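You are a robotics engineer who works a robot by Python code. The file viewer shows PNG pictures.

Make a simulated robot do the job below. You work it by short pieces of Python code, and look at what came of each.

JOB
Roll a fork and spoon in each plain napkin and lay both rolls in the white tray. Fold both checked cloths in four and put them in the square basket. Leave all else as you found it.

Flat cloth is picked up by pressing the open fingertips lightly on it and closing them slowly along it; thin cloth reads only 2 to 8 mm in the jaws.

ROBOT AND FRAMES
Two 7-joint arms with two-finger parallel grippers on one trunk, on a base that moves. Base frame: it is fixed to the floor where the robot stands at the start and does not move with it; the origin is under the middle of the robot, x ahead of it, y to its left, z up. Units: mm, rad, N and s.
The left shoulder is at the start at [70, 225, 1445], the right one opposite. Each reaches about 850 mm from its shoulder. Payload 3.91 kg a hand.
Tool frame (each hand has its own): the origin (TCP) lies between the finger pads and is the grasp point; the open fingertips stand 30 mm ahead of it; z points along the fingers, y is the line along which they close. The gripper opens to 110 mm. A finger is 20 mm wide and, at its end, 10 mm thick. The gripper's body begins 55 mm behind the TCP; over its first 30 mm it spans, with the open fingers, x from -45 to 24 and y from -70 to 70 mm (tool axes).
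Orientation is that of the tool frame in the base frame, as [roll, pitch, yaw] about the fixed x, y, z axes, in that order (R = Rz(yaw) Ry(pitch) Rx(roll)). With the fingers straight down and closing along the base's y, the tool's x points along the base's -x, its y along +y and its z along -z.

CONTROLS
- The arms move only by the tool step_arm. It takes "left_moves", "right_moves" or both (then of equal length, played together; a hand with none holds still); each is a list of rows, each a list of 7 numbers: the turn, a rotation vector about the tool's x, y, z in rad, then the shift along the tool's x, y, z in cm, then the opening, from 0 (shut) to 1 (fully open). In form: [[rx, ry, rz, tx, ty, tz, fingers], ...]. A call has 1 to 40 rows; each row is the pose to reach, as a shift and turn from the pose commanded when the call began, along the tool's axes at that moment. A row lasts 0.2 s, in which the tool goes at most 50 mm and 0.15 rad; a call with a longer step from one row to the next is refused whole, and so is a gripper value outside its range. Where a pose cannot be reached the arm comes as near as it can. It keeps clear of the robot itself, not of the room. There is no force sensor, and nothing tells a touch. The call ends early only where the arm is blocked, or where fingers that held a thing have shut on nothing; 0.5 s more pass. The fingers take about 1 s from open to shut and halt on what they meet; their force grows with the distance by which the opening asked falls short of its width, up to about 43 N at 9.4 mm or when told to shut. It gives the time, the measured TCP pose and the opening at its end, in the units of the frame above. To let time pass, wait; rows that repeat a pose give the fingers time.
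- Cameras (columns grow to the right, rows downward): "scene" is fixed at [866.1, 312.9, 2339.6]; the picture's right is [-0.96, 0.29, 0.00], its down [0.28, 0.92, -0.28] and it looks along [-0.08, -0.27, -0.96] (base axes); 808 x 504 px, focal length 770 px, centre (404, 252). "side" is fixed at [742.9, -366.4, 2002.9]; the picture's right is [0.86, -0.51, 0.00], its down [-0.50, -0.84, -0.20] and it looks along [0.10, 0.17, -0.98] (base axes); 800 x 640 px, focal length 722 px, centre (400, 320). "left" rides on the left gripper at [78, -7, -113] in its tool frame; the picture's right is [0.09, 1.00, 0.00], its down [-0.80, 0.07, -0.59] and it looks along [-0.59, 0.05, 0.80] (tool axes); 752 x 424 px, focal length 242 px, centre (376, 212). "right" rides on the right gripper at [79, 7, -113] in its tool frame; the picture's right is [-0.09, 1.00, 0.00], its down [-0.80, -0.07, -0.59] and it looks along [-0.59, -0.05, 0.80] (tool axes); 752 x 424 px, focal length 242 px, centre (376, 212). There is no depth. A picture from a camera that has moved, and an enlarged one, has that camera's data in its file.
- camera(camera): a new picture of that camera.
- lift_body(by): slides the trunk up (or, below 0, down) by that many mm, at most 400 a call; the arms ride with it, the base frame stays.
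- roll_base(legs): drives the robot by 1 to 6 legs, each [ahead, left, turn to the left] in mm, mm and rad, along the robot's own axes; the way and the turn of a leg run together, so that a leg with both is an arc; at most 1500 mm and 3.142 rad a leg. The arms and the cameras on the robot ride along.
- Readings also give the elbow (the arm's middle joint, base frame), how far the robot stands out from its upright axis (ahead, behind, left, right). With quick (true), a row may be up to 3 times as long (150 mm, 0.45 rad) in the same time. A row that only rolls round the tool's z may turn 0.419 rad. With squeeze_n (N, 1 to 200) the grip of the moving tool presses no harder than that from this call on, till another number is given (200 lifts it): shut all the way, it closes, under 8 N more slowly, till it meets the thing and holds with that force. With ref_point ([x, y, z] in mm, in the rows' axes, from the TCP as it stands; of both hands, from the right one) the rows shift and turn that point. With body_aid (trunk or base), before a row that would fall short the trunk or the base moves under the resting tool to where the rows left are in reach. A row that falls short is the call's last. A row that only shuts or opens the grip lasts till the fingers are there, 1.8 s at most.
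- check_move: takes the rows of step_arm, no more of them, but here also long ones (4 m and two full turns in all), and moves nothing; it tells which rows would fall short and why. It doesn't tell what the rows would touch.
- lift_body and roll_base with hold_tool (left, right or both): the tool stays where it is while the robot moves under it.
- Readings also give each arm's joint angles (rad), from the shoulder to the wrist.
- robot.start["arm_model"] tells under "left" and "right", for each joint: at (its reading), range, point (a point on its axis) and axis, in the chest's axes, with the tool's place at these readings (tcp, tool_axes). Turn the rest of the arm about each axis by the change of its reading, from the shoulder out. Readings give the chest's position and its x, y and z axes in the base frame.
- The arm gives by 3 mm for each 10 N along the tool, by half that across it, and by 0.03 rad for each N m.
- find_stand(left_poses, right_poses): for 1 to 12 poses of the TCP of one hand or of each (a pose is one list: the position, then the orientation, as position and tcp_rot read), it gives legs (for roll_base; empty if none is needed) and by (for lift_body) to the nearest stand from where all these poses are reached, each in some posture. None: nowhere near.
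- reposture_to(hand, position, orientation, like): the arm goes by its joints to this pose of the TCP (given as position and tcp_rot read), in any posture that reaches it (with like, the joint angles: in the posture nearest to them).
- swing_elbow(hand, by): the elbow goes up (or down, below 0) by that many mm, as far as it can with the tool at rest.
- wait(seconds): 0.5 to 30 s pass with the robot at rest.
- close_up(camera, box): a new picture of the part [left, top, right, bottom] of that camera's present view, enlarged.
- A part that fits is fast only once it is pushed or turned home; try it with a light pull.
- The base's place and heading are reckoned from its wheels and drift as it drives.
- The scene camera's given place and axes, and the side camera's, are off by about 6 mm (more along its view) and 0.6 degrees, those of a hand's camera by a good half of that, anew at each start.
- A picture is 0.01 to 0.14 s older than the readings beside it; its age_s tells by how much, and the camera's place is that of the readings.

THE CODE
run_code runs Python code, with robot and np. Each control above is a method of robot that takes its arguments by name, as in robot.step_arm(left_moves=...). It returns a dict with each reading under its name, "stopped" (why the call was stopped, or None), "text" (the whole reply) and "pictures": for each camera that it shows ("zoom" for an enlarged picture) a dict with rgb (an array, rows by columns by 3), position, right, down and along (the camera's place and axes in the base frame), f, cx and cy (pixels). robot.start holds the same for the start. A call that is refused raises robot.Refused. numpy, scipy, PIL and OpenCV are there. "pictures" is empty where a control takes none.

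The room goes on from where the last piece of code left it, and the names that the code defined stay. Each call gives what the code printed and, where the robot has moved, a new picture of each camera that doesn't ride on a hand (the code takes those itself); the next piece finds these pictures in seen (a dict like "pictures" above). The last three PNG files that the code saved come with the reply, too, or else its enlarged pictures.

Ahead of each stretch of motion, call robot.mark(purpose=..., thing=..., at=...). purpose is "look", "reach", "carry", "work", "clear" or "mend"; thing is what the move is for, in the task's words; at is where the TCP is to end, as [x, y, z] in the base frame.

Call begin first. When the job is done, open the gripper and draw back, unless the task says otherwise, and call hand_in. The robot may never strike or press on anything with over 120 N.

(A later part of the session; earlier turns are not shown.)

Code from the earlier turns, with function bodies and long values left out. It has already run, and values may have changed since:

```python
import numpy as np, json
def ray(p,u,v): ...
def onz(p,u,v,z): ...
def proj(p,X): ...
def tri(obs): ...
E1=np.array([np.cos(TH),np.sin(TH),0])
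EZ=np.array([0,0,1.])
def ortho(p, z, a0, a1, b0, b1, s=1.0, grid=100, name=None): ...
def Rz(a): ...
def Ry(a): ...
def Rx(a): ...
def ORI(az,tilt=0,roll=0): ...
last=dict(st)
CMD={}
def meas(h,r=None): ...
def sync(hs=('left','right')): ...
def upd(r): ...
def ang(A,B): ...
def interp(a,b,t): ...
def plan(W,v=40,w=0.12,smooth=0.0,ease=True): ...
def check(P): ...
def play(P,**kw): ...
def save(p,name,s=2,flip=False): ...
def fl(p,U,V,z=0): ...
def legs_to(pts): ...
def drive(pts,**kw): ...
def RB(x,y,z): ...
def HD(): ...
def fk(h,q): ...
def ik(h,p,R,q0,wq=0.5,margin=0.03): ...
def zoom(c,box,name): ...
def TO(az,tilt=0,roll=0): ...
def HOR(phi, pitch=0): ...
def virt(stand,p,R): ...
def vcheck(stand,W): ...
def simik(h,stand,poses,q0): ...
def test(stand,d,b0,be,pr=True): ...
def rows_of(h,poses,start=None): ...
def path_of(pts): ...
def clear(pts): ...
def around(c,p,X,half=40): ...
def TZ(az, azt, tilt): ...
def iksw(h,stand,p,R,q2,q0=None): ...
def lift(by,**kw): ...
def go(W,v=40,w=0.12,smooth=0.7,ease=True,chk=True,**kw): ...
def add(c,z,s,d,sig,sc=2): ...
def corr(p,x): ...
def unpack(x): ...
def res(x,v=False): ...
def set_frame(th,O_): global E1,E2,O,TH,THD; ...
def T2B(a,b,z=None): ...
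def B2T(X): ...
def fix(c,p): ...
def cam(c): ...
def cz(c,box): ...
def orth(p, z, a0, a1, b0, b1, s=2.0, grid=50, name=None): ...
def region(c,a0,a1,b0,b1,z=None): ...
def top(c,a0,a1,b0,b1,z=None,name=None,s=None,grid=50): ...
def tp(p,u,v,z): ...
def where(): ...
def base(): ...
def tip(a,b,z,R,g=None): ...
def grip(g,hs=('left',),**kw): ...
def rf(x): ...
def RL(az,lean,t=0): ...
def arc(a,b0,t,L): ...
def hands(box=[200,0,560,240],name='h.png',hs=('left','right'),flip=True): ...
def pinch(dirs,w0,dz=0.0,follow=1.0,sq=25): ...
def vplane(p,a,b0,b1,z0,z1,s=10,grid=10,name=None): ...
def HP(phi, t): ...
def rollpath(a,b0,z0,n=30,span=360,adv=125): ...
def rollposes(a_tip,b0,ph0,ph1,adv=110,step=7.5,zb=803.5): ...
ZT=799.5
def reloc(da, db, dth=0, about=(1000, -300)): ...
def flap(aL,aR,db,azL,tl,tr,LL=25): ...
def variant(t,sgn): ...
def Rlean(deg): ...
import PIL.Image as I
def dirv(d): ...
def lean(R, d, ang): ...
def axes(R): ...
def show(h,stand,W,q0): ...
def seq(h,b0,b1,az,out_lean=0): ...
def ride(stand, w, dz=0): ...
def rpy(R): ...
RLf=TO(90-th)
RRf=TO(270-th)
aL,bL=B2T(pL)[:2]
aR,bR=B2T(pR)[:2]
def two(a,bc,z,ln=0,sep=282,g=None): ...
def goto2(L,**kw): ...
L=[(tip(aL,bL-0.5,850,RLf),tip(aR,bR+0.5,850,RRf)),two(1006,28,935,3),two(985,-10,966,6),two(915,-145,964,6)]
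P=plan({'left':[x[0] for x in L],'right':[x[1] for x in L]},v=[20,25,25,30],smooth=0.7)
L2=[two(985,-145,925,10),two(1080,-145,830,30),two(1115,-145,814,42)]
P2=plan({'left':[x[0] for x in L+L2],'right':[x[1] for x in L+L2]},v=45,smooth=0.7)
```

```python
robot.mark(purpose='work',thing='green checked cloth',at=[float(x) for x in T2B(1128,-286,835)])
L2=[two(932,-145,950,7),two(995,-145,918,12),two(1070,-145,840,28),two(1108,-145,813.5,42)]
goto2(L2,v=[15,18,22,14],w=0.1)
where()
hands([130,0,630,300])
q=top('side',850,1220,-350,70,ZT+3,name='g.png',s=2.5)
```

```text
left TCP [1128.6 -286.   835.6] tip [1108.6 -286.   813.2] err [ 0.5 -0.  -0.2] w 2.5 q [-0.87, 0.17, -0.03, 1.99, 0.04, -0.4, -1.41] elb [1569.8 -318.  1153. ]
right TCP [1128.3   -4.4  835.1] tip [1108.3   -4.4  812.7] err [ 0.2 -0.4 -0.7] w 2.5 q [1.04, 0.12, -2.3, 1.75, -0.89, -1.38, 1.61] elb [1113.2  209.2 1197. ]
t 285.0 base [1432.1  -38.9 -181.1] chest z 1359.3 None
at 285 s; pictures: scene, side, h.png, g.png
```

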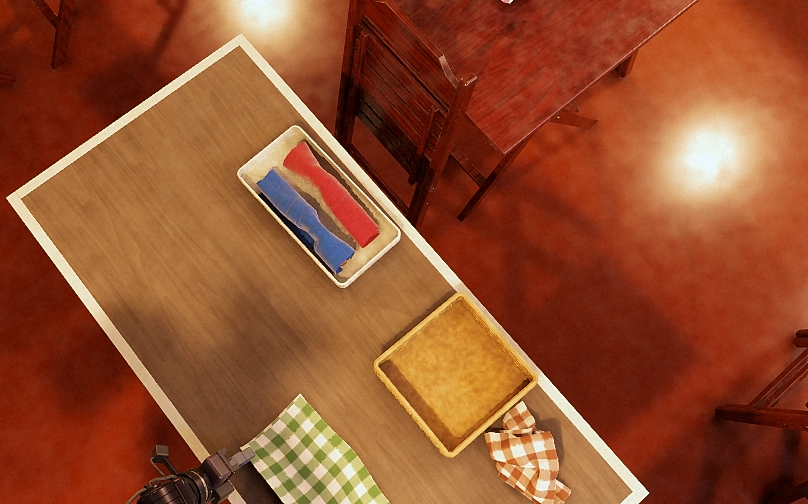

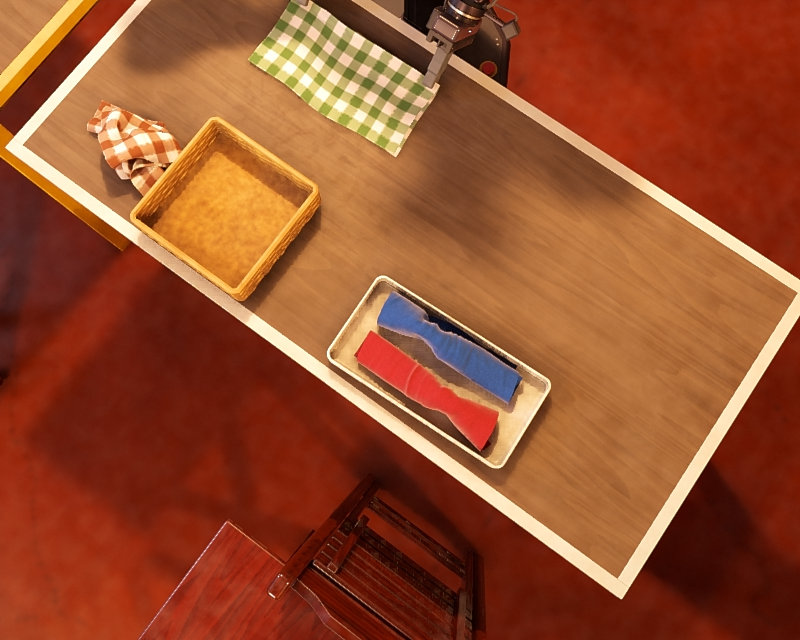

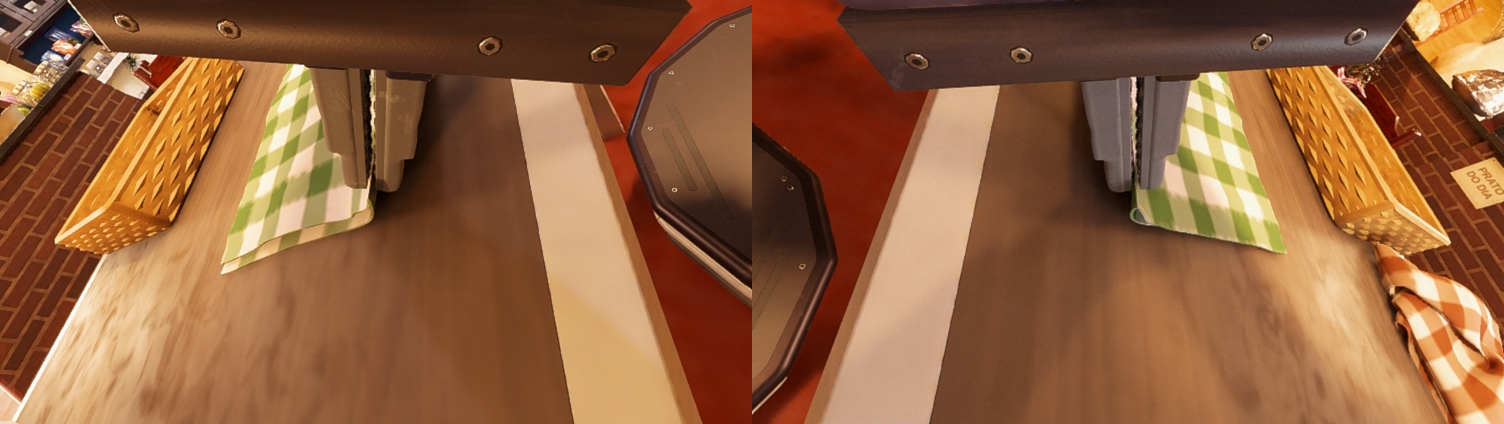

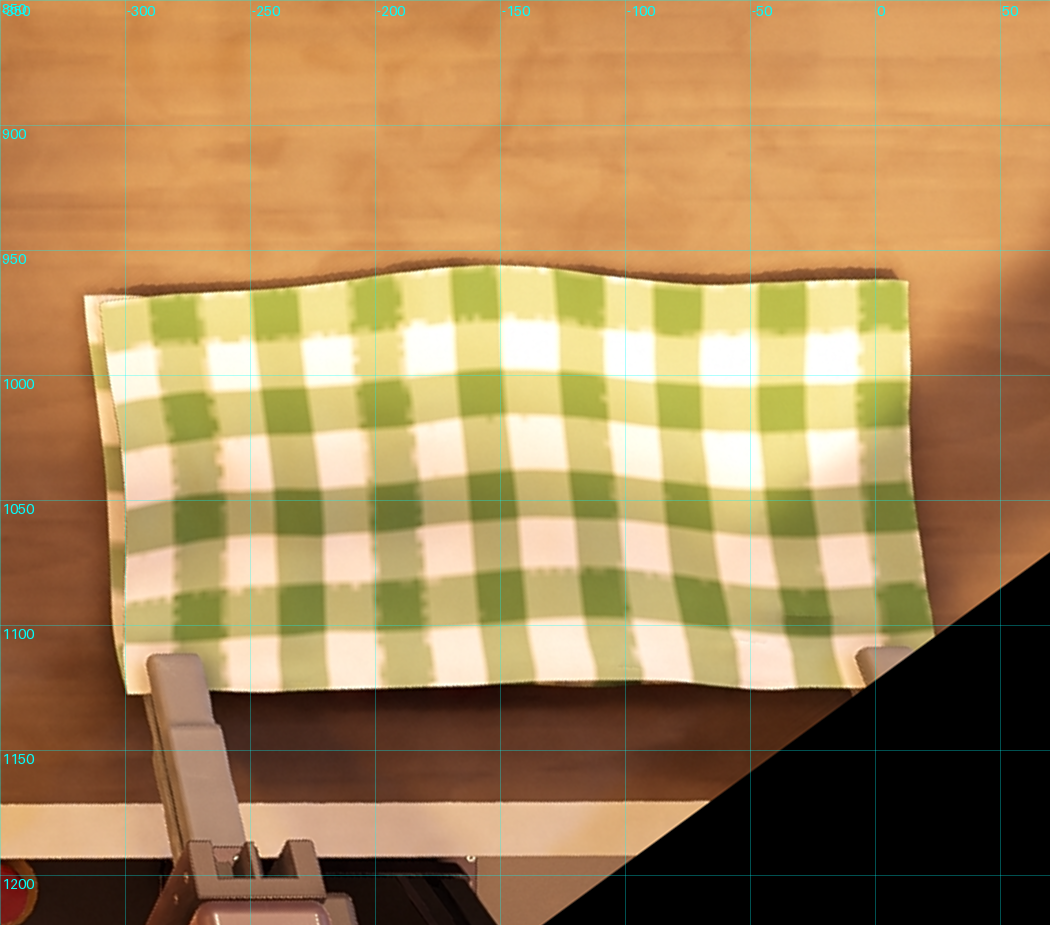

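```python
def pair(c,th,z,ln=0,sep=120,out=9,g=None,camL='out',camR='out'):
    # c: centre (a,b); th: table direction from the left hand to the right hand; ln>0 leans both toward th-90
    u=np.array([np.cos(np.radians(th)),np.sin(np.radians(th))])
    l=np.array(c)-u*sep/2; r=np.array(c)+u*sep/2
    Rl=lean(lean(TO(th if camL=='out' else th+180),th+180,out),th-90,ln)
    Rr=lean(lean(TO(th+180 if camR=='out' else th),th,out),th-90,ln)
    return tip(l[0],l[1],z,Rl,g),tip(r[0],r[1],z,Rr,g)
def simpair(stand,L,ql,qr):
    ol=simik('left',stand,[x[0][:2] for x in L],np.array(ql,float)); orr=simik('right',stand,[x[1][:2] for x in L],np.array(qr,float))
    for a_,b_ in zip(ol,orr):
        print('L',np.round(a_[0],2).tolist(),round(a_[1],1),np.round(a_[2]).tolist(),' R',np.round(b_[0],2).tolist(),round(b_[1],1),np.round(b_[2]).tolist())
back=two(1150,-145,860,38)
for name,th,kw in [('left far',0,{}),('right far',180,dict(camR='in'))]:
    L=[back,pair((1080,-146),(90+th)/2,890,10,200,**kw),pair((1043,-146),th,870,0,124,**kw),pair((1043,-146),th,802,0,124,**kw),pair((1043,-146),th,960,0,124,**kw)]
    print(name)
    simpair((1432,-39,179,1359),L,[-0.87,0.17,-0.03,1.99,0.04,-0.4,-1.41],[0,0.1,-0.5,1.9,0,-1.2,-1])
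    P=plan({'left':[x[0] for x in L],'right':[x[1] for x in L]},v=48,w=0.145)
    print(check(P)['text'][:50])
```

```text
left far
L [-1.05, 0.18, 0.02, 2.21, 0.02, -0.51, -1.38] 0.0 [1606.0, -321.0, 1194.0]  R [-0.55, 0.18, -0.96, 1.95, 1.05, -0.57, -1.74] 0.0 [1516.0, 222.0, 1099.0]
L [-0.05, -0.3, 0.28, 1.84, -0.26, -1.77, -2.39] 0.1 [1357.0, -177.0, 1071.0]  R [-0.49, -0.37, -0.85, 1.82, 1.44, -0.82, -1.66] 16.4 [1485.0, 63.0, 1111.0]
L [0.16, -0.15, -0.06, 1.48, -0.47, -1.85, -2.57] 0.0 [1294.0, -213.0, 1071.0]  R [0.25, -0.17, -1.31, 1.39, 1.44, -1.62, -0.13] 0.2 [1291.0, 119.0, 1078.0]
L [0.19, -0.08, -0.12, 1.28, -0.44, -1.64, -2.55] 0.0 [1287.0, -234.0, 1070.0]  R [-0.0, -0.25, -1.02, 1.27, 1.03, -1.26, -0.01] 0.0 [1358.0, 97.0, 1073.0]
L [0.17, -0.08, -0.23, 1.7, -0.0, -1.98, -2.88] 25.6 [1292.0, -231.0, 1069.0]  R [0.45, -0.02, -1.39, 1.73, 0.93, -1.94, 0.47] 0.0 [1234.0, 165.0, 1092.0]
20 rows: every row is in reach
every row is in reach
right far
L [-1.05, 0.18, 0.02, 2.21, 0.02, -0.51, -1.38] 0.0 [1606.0, -321.0, 1194.0]  R [-0.55, 0.18, -0.96, 1.95, 1.05, -0.57, -1.74] 0.0 [1516.0, 222.0, 1099.0]
L [-0.67, 0.35, -0.38, 2.31, 0.49, -1.34, -0.76] 0.1 [1523.0, -361.0, 1125.0]  R [0.21, -0.29, -0.62, 1.39, 1.44, -1.64, -0.02] 0.1 [1293.0, 93.0, 1085.0]
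L [-0.24, 0.33, -0.72, 2.05, 0.83, -1.53, -0.03] 0.1 [1415.0, -347.0, 1076.0]  R [0.41, -0.37, -0.51, 1.01, -0.17, -1.67, 0.77] 7.4 [1241.0, 72.0, 1114.0]
L [-0.37, 0.12, -0.52, 1.86, 0.62, -1.29, -0.07] 0.0 [1453.0, -290.0, 1074.0]  R [0.63, -0.37, -0.52, 0.54, -0.61, -1.34, 1.2] 2.2 [1191.0, 73.0, 1147.0]
L [-0.16, 0.44, -0.69, 2.29, 0.5, -1.8, 0.32] 0.0 [1389.0, -378.0, 1083.0]  R [0.94, -0.37, -0.53, 0.47, -1.44, -1.23, 2.0] 51.3 [1134.0, 74.0, 1212.0]
30 rows: right hand would fall short: row 18, 19, 20, 21, 22, 23, 24, 25, 26, 27, 28, 29, 30 (row 18: the arm would meet the robot's body; short by 4.0 mm and 0.052 rad; another posture of the arm reaches the last pose; with body_aid the robot looks for a place from which the rows are in reach)
right hand would fall short: row 18, 19, 20, 21, 2
at 285 s; pictures: scene, side
```

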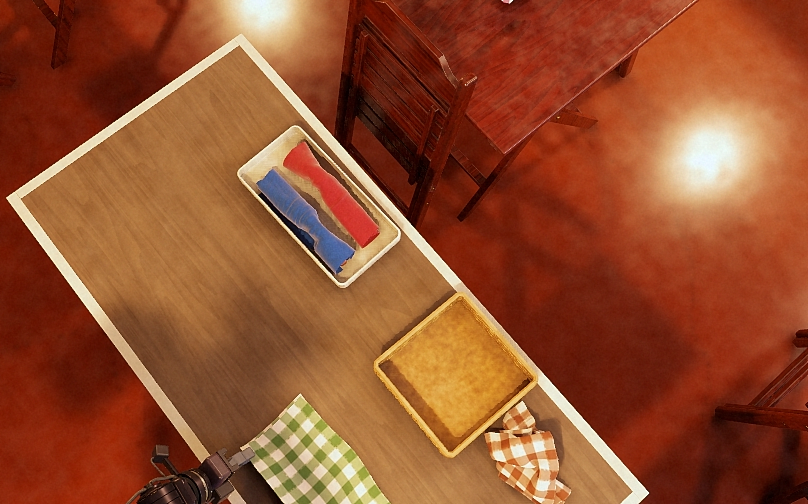

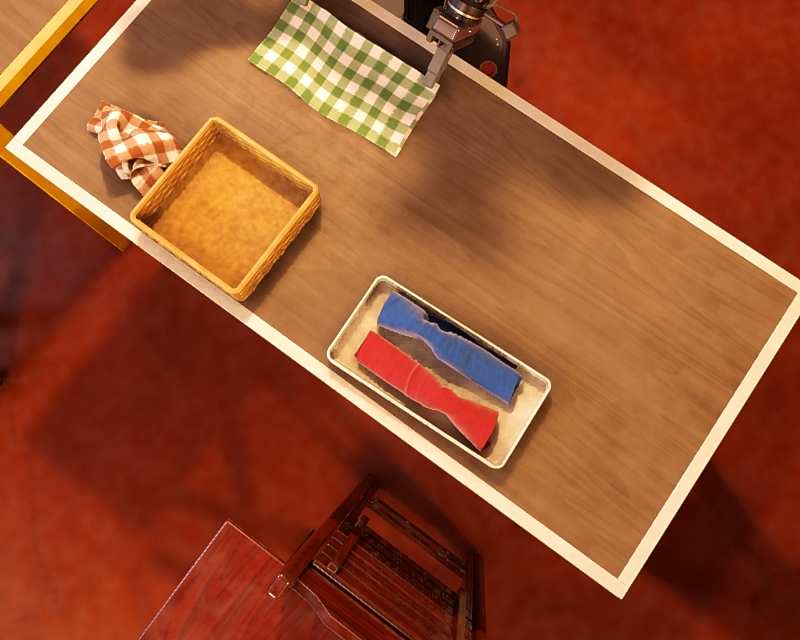

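```python
q1=top('side',570,860,-300,0,885,name='b1.png',s=3.2,grid=20)
q2=top('scene',570,860,-300,0,885,name='b2.png',s=3.2,grid=20)
for c in ['side','scene']:
    p=cam(c); print(c,B2T(np.array(p['position'])))
```

```text
side [ 539.  -629.9 2002.4]
scene [ 921.6  -53.7 2331.1]
at 285 s; pictures: b1.png, b2.png
```

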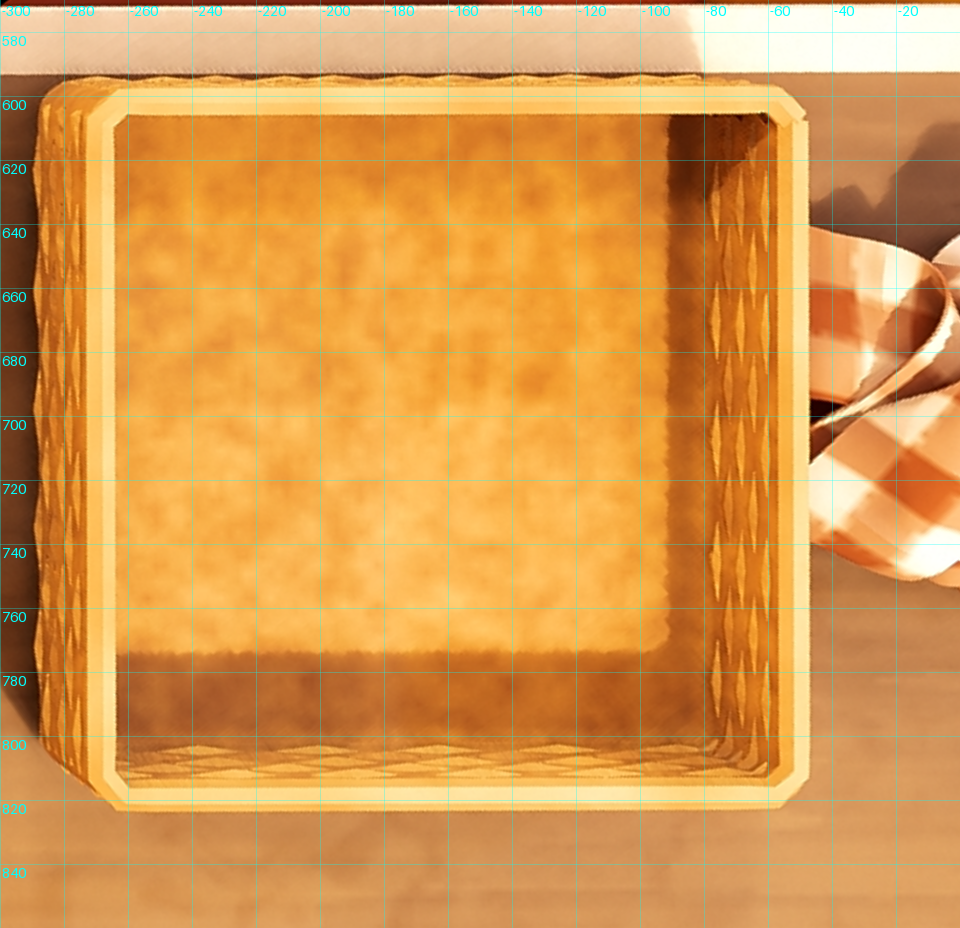

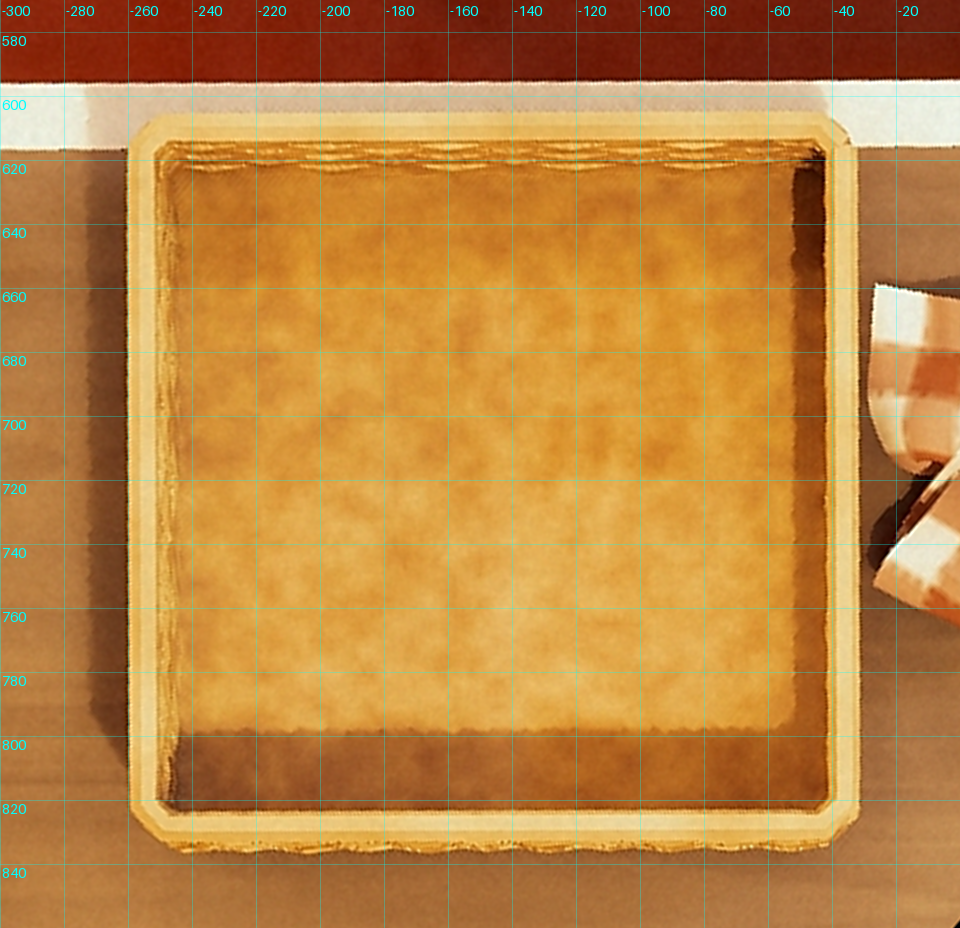

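```python
robot.mark(purpose='clear',thing='green checked cloth',at=[float(x) for x in T2B(1160,-286,865)])
goto2([two(1109,-145,815,42,g=14/110)],v=2,ease=False)
goto2([two(1130,-145,822,42,g=14/110),two(1142,-145,850,36,g=20/110)],v=[10,20])
where()
q=top('side',850,1220,-350,70,ZT+3,name='g.png',s=2.5)
hands([130,0,630,300])
```

```text
left TCP [1160.1 -286.7  873.7] tip [1142.4 -286.5  849.5] err [ 0.5 -0.7 -0.6] w 20.5 q [-1.01, 0.2, 0.0, 2.19, 0.02, -0.55, -1.37] elb [1595.7 -326.4 1185. ]
right TCP [1159.6   -4.8  873.5] tip [1142.    -4.6  849.2] err [-0.  -0.8 -0.8] w 20.5 q [0.86, 0.33, -1.98, 1.92, -1.08, -1.48, 1.45] elb [1152.9  268.1 1164. ]
t 287.4 base [1432.1  -38.9 -181.1] chest z 1359.3 None
at 287 s; pictures: scene, side, g.png, h.png
```

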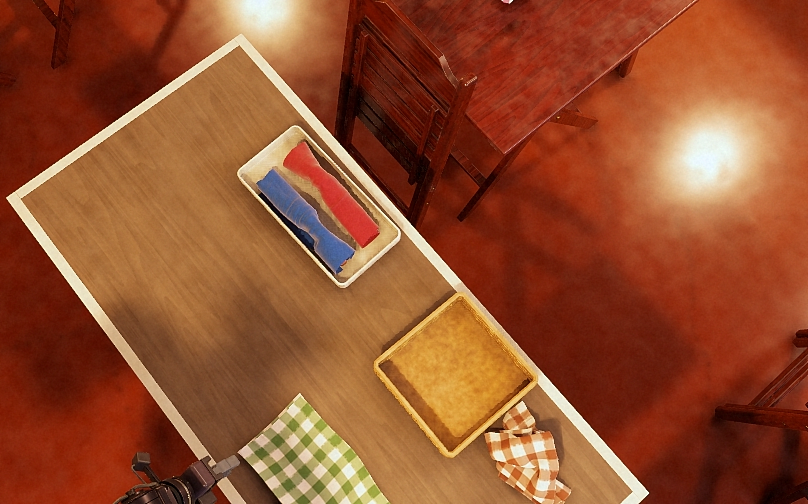

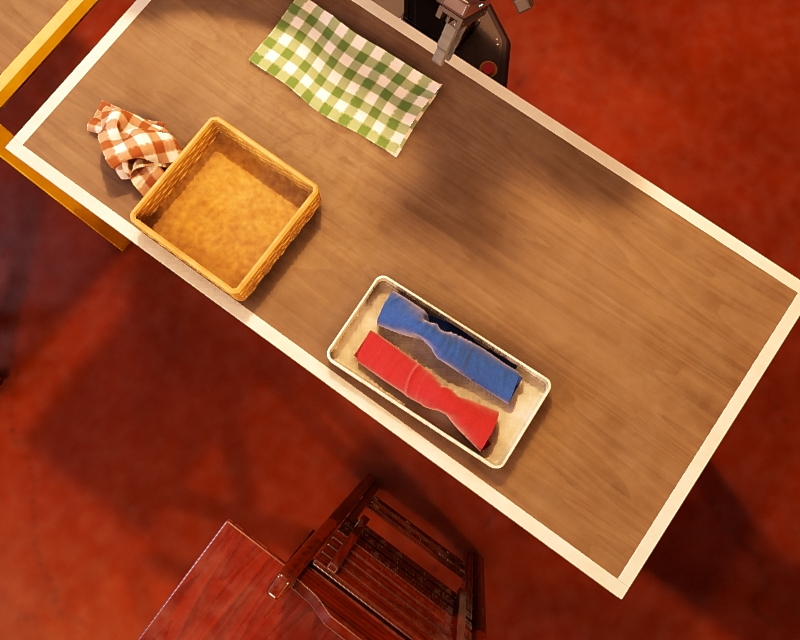

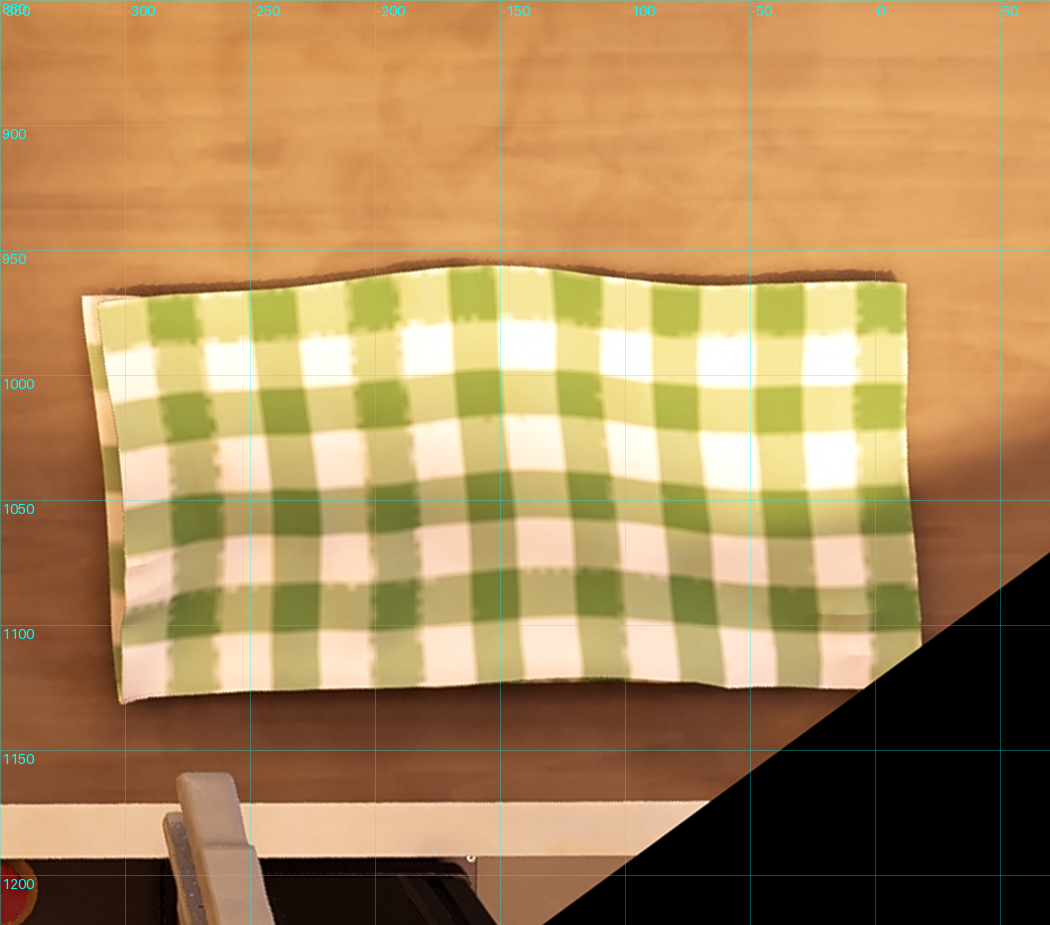

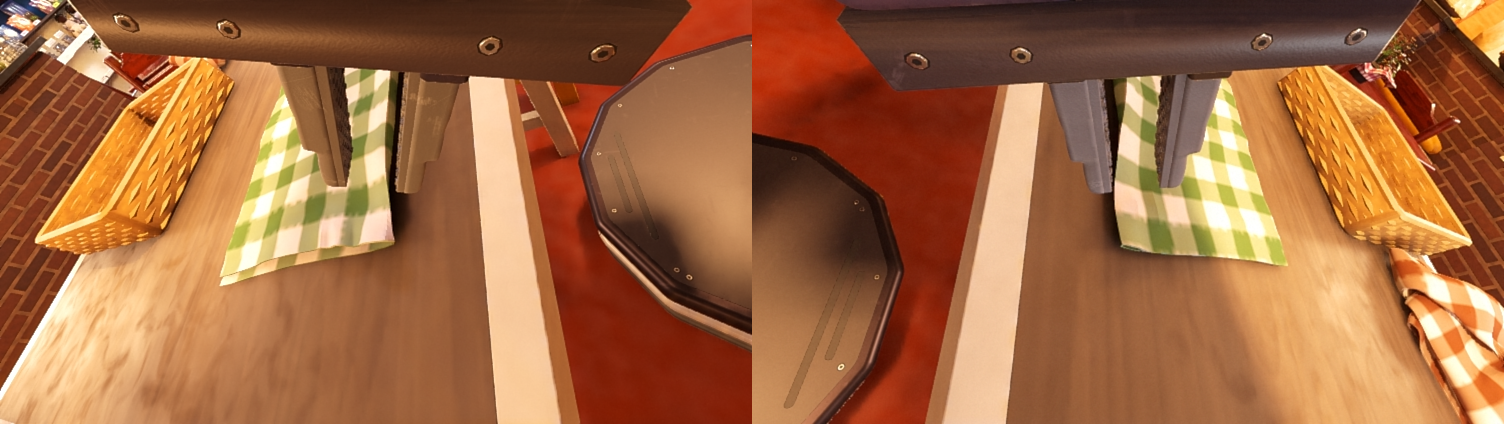

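```python
pl=cam('left'); pr=cam('right')
orth(pl,804,930,1160,-350,-100,s=3.5,grid=20,name='ol.png')
orth(pr,804,930,1160,-190,60,s=3.5,grid=20,name='or.png')
q=top('scene',930,1160,-350,-50,804,name='g.png',s=3.5,grid=20)
```

```text
at 287 s; pictures: ol.png, or.png, g.png
```

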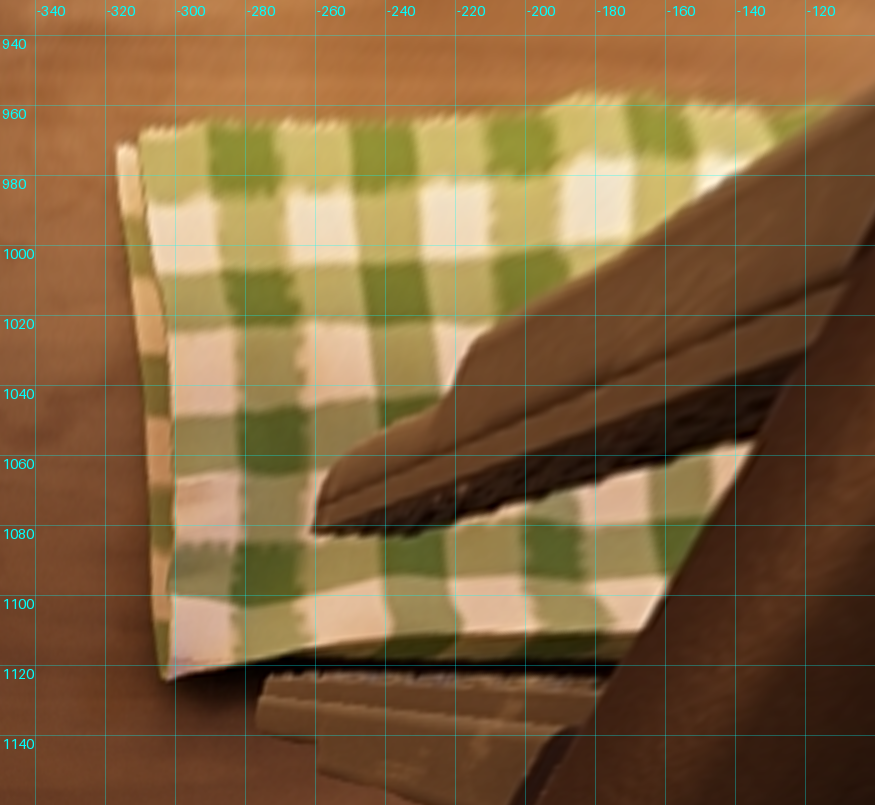

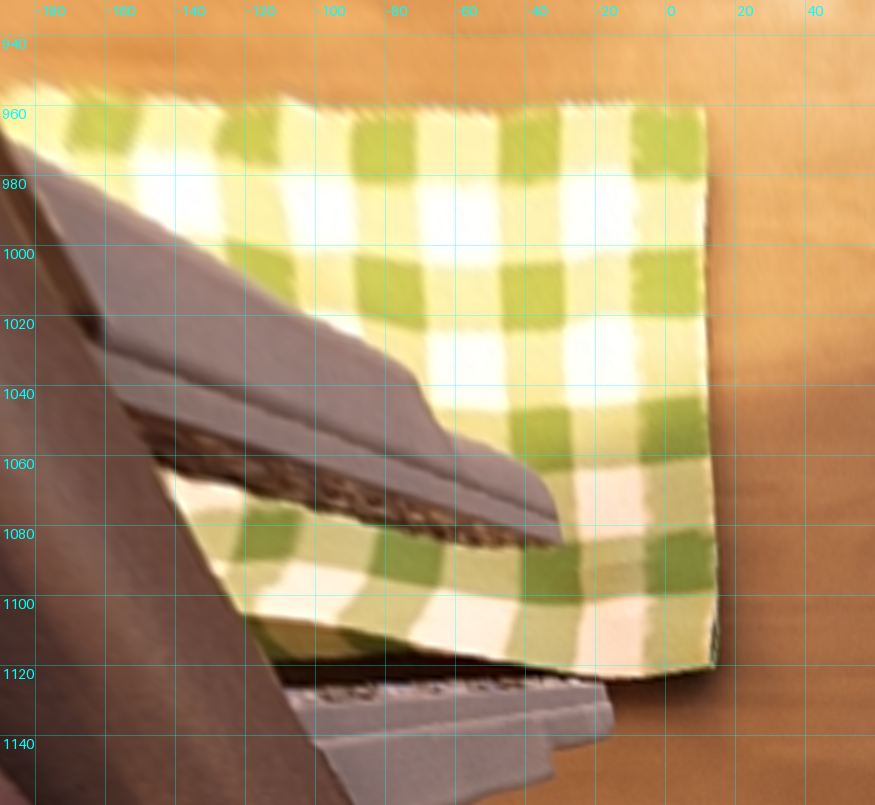

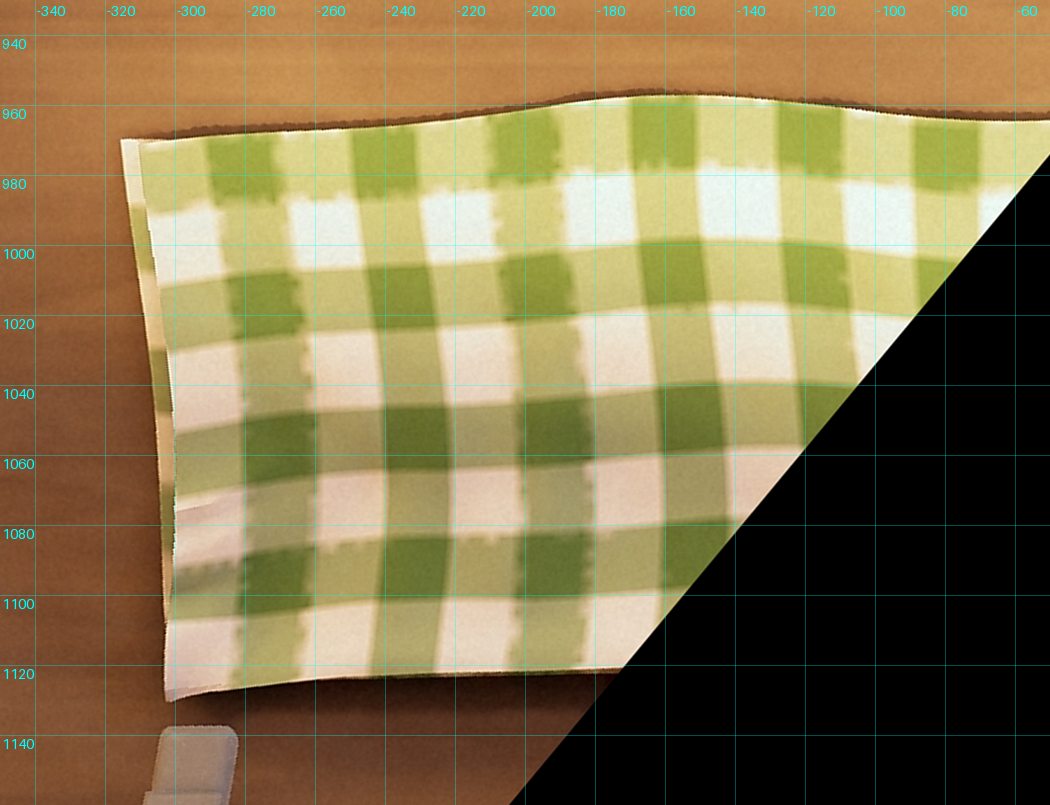

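```python
c2=(1038.5,-148); th2=2.4
robot.mark(purpose='reach',thing='green checked cloth',at=[float(x) for x in T2B(976,-150,832)])
g44=44/110
A=pair((1075,-130),48,875,10,230,g=g44); B=pair(c2,th2,850,0,125,g=g44)
Bm=(B[0],tip(1108,-60,862,lean(lean(TO(200),20,9),0,0),g44))
goto2([A,Bm],v=35,w=0.14)
where()
def joints_pts(h):
    # elbow, wrist from readings
    e=np.array(last[h+'_elbow']); p,R=meas(h)[:2]
    return B2T(e),B2T(p-190*R[:,2]),B2T(p)
print(joints_pts('left'),joints_pts('right'))
```

```text
left TCP [ 971.  -151.5  879.7] tip [ 975.7 -151.2  850.1] err [-0.3 -0.7  0.1] w 42.5 q [0.96, 0.4, -1.32, 1.2, -1.46, -0.4, -0.8] elb [1121.7 -360.6 1202. ]
right TCP [1112.3  -58.8  890.7] tip [1108.   -60.3  861.1] err [-0.1 -0.4 -0.9] w 42.5 q [-0.02, 0.11, -0.7, 1.79, -0.98, -1.55, 1.32] elb [1356.7  206.9 1060. ]
t 290.8 base [1432.1  -38.9 -181.1] chest z 1359.9 None
(array([1121.7, -360.6, 1202. ]), array([ 941.4, -153.3, 1067.4]), array([ 971. , -151.5,  879.7])) (array([1356.7,  206.9, 1060. ]), array([1139.9,  -49.4, 1078.5]), array([1112.3,  -58.8,  890.7]))
at 291 s; pictures: scene, side
```

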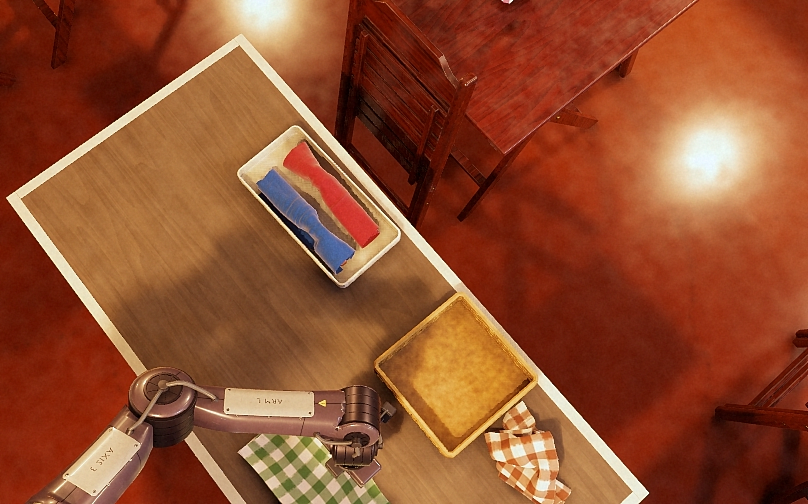

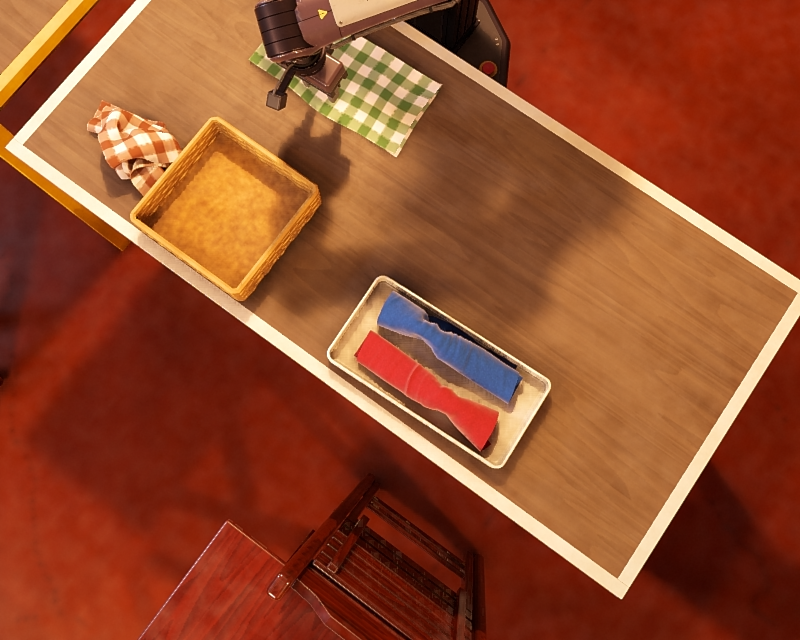

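```python
robot.mark(purpose='reach',thing='green checked cloth',at=[float(x) for x in T2B(976,-150,832)])
L=[pair(c2,th2,835,0,125,g=g44),pair(c2,th2,810,0,125,g=g44),pair(c2,th2,801.6,0,125,g=g44)]
goto2(L,v=[30,14,5],w=0.14)
where()
hands([250,60,500,260])
```

```text
left TCP [ 971.3 -151.2  832.8] tip [ 975.9 -150.9  803.2] err [-0.1 -0.4  1.6] w 42.5 q [0.99, 0.36, -1.5, 1.08, -1.29, -0.3, -0.85] elb [1115.8 -347.  1201. ]
right TCP [1105.4 -145.9  833.4] tip [1100.6 -146.1  803.8] err [-0.2 -0.7  2.2] w 42.2 q [0.26, 0.02, -1.1, 1.4, -0.59, -1.4, 1.62] elb [1278.   173.3 1071. ]
t 292.8 base [1432.1  -38.9 -181.1] chest z 1358.9 None
at 293 s; pictures: scene, side, h.png
```

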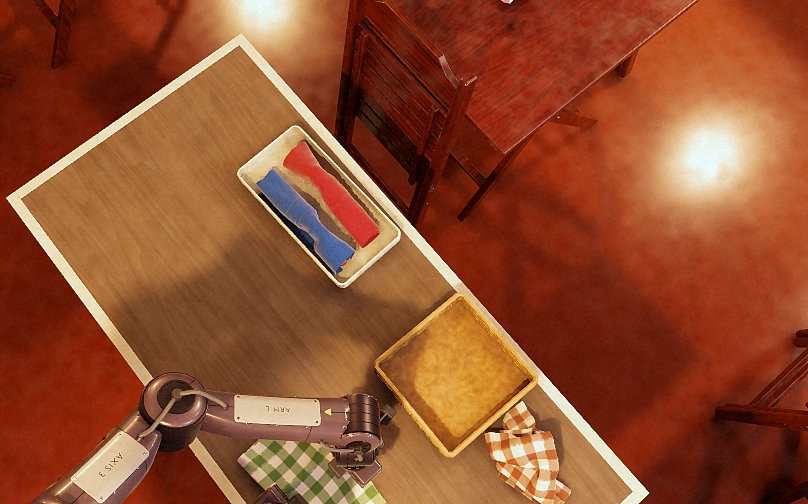

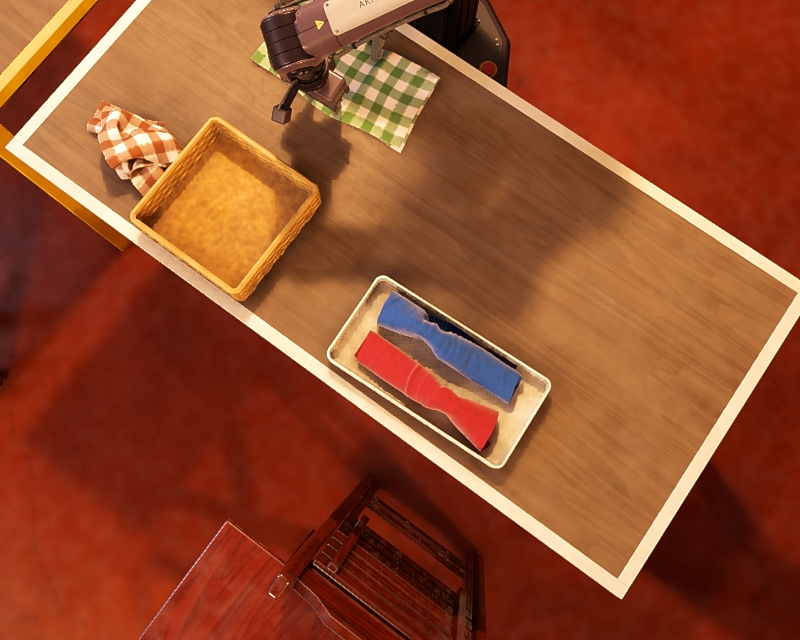

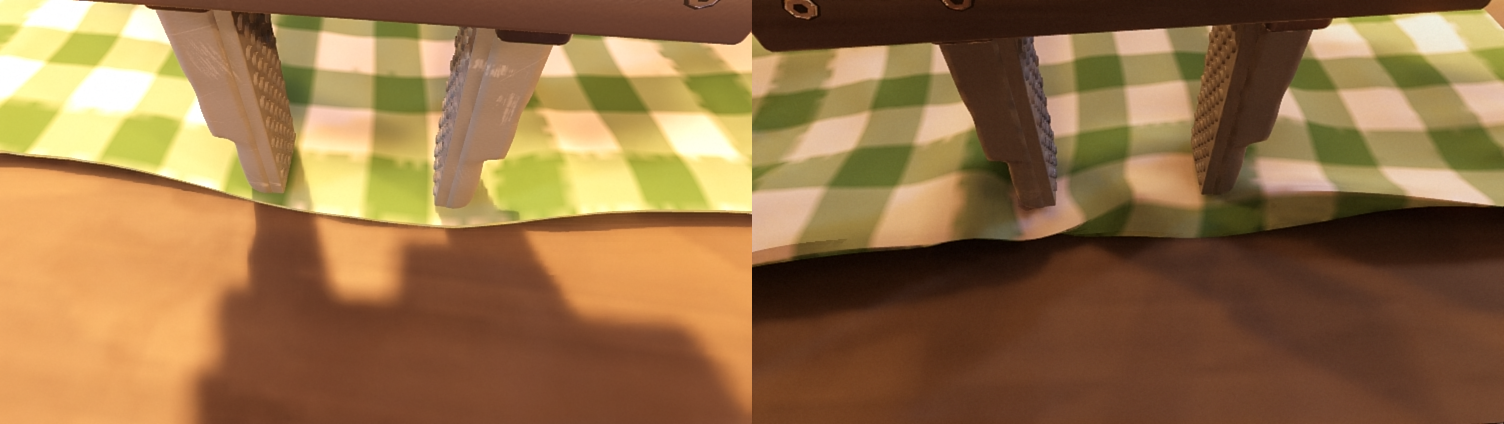

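```python
z=cz('left',[300,110,460,200]); 
im=np.clip((z['rgb']/255.0)**0.8*255,0,255).astype(np.uint8); I.fromarray(im[::-1,::-1]).resize((1500,846),I.LANCZOS).save('a.png')
pl=cam('left'); pr=cam('right')
orth(pl,803,930,1160,-350,50,s=3,grid=20,name='ol.png')
orth(pr,803,930,1160,-350,50,s=3,grid=20,name='or.png')
```

```text
at 293 s; pictures: a.png, ol.png, or.png
```

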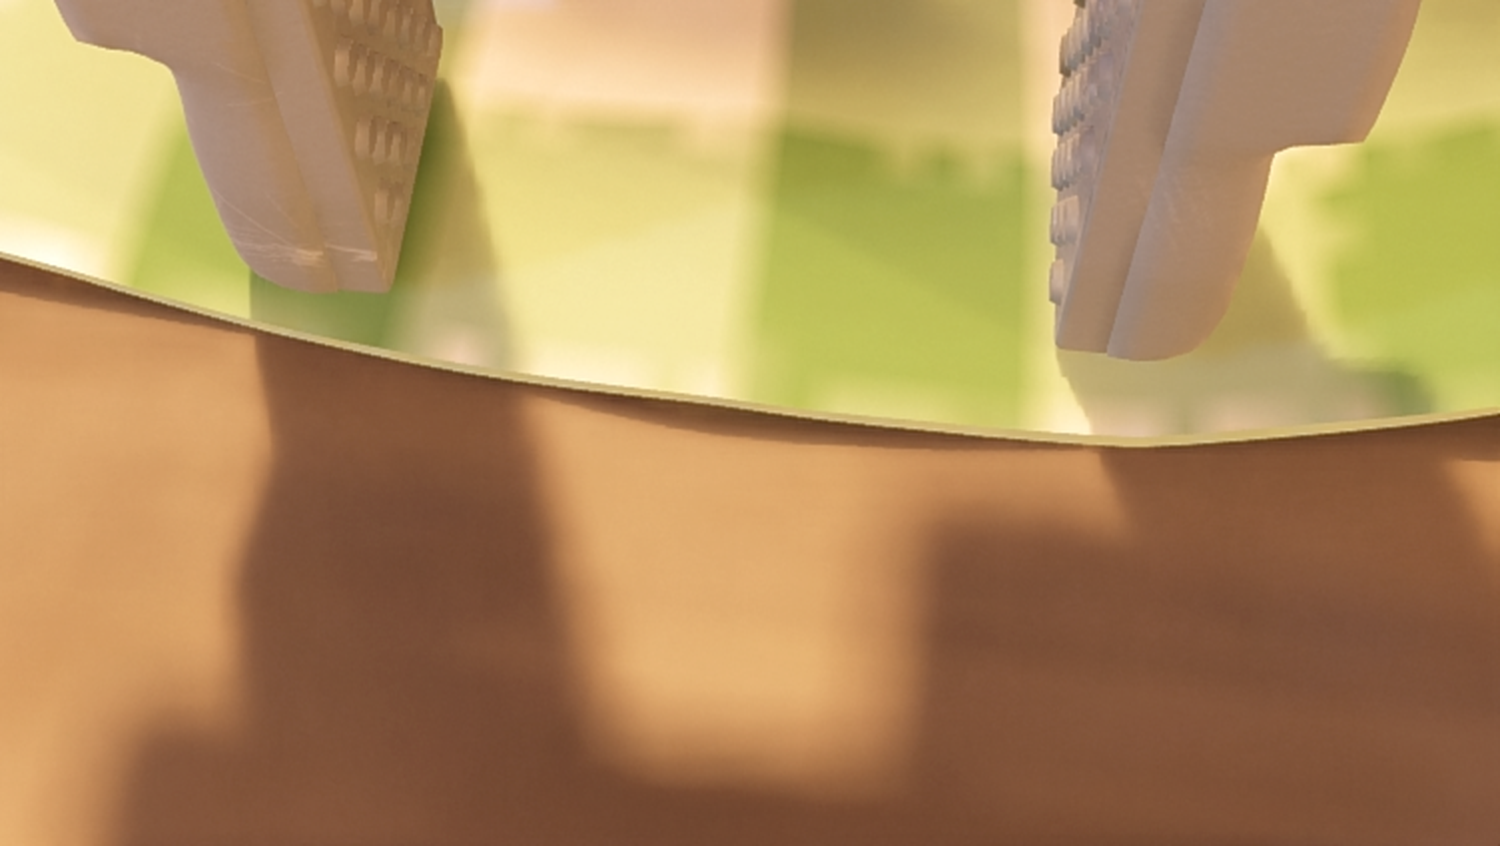

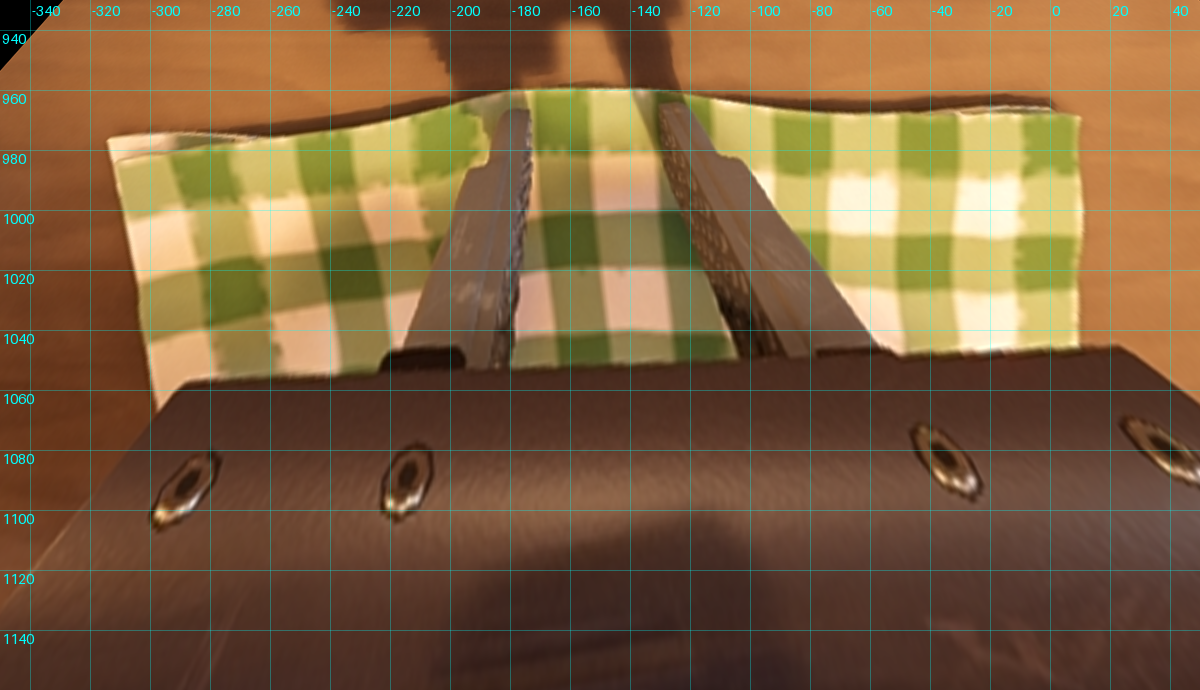

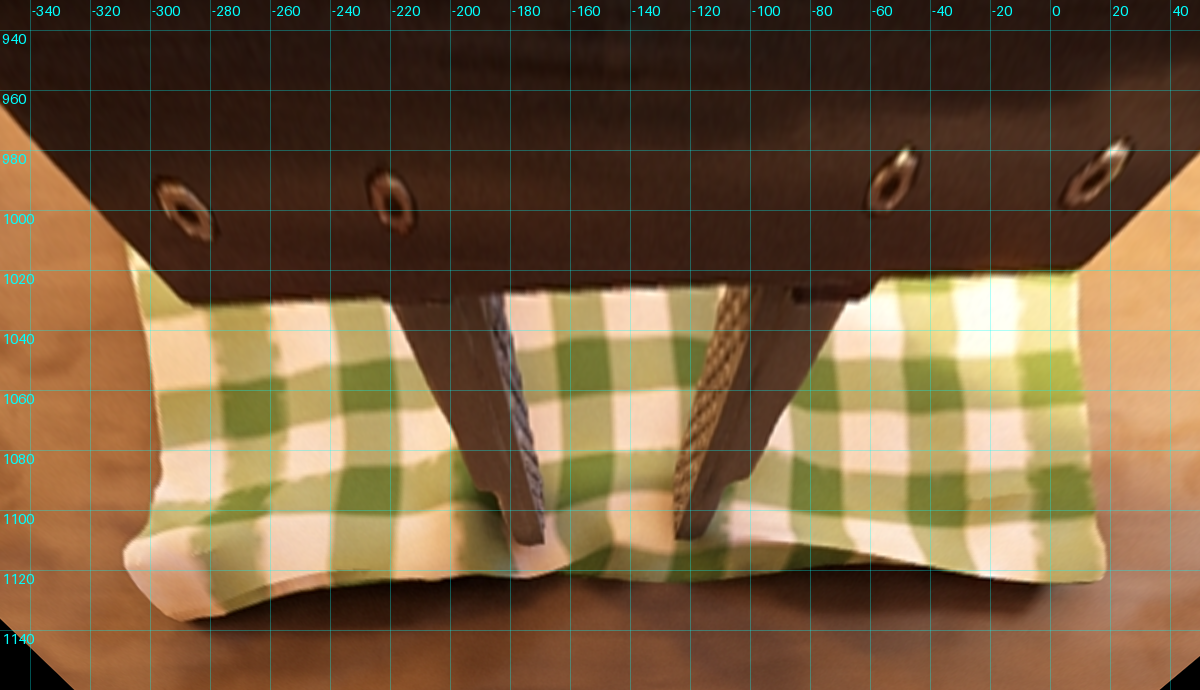

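```python
c2b=(1050,-147.6); sep2=102
robot.mark(purpose='reach',thing='green checked cloth',at=[float(x) for x in T2B(999,-150,832)])
w0_=pair(c2,th2,813,0,125,g=g44)[0]; w1_=pair(c2b,th2,813,0,sep2,g=g44)[0]; w2_=pair(c2b,th2,801.6,0,sep2,g=g44)[0]
go({'left':[w0_,w1_,w2_]},v=[8,12,5],smooth=0.4)
where()
def pinch2(w0,hs=('left','right'),step=4.0,sq=25,dz=0.0):
    # close slowly, in rows that also move a hair so that each lasts 0.2 s
    ws=list(np.arange(w0-step,8,-step))+[0]
    P={}
    for h in hs:
        p,R=CMD[h][:2]
        P[h]=[(p+EZ*(dz*(i+1)/len(ws)+(0.1 if i%2==0 else 0)),R,w/110) for i,w in enumerate(ws)]+[(p+EZ*dz,R,0)]
    return play(P,squeeze_n=sq)
print(type(P),type(P['left']),P['left'][0])
hands([250,60,500,260])
```

```text
left TCP [ 993.9 -150.6  833.3] tip [ 998.5 -150.4  803.7] err [-0.4 -0.7  2.1] w 42.5 q [0.96, 0.41, -1.49, 1.2, -1.3, -0.34, -0.79] elb [1123.5 -361.4 1197. ]
right TCP [1105.4 -145.9  833.4] tip [1100.6 -146.1  803.8] err [-0.2 -0.7  2.2] w 42.2 q [0.26, 0.02, -1.1, 1.4, -0.59, -1.4, 1.62] elb [1278.9  172.9 1071. ]
t 294.4 base [1432.1  -38.9 -181.1] chest z 1358.9 None
<class 'dict'> <class 'list'> (array([1152.4,  179.5,  855.7]), array([[ 0.4, -0.7, -0.6],
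       [-0.9, -0.3, -0.3],
       [-0. ,  0.6, -0.8]]), np.float64(0.0))
at 294 s; pictures: scene, side, h.png
```

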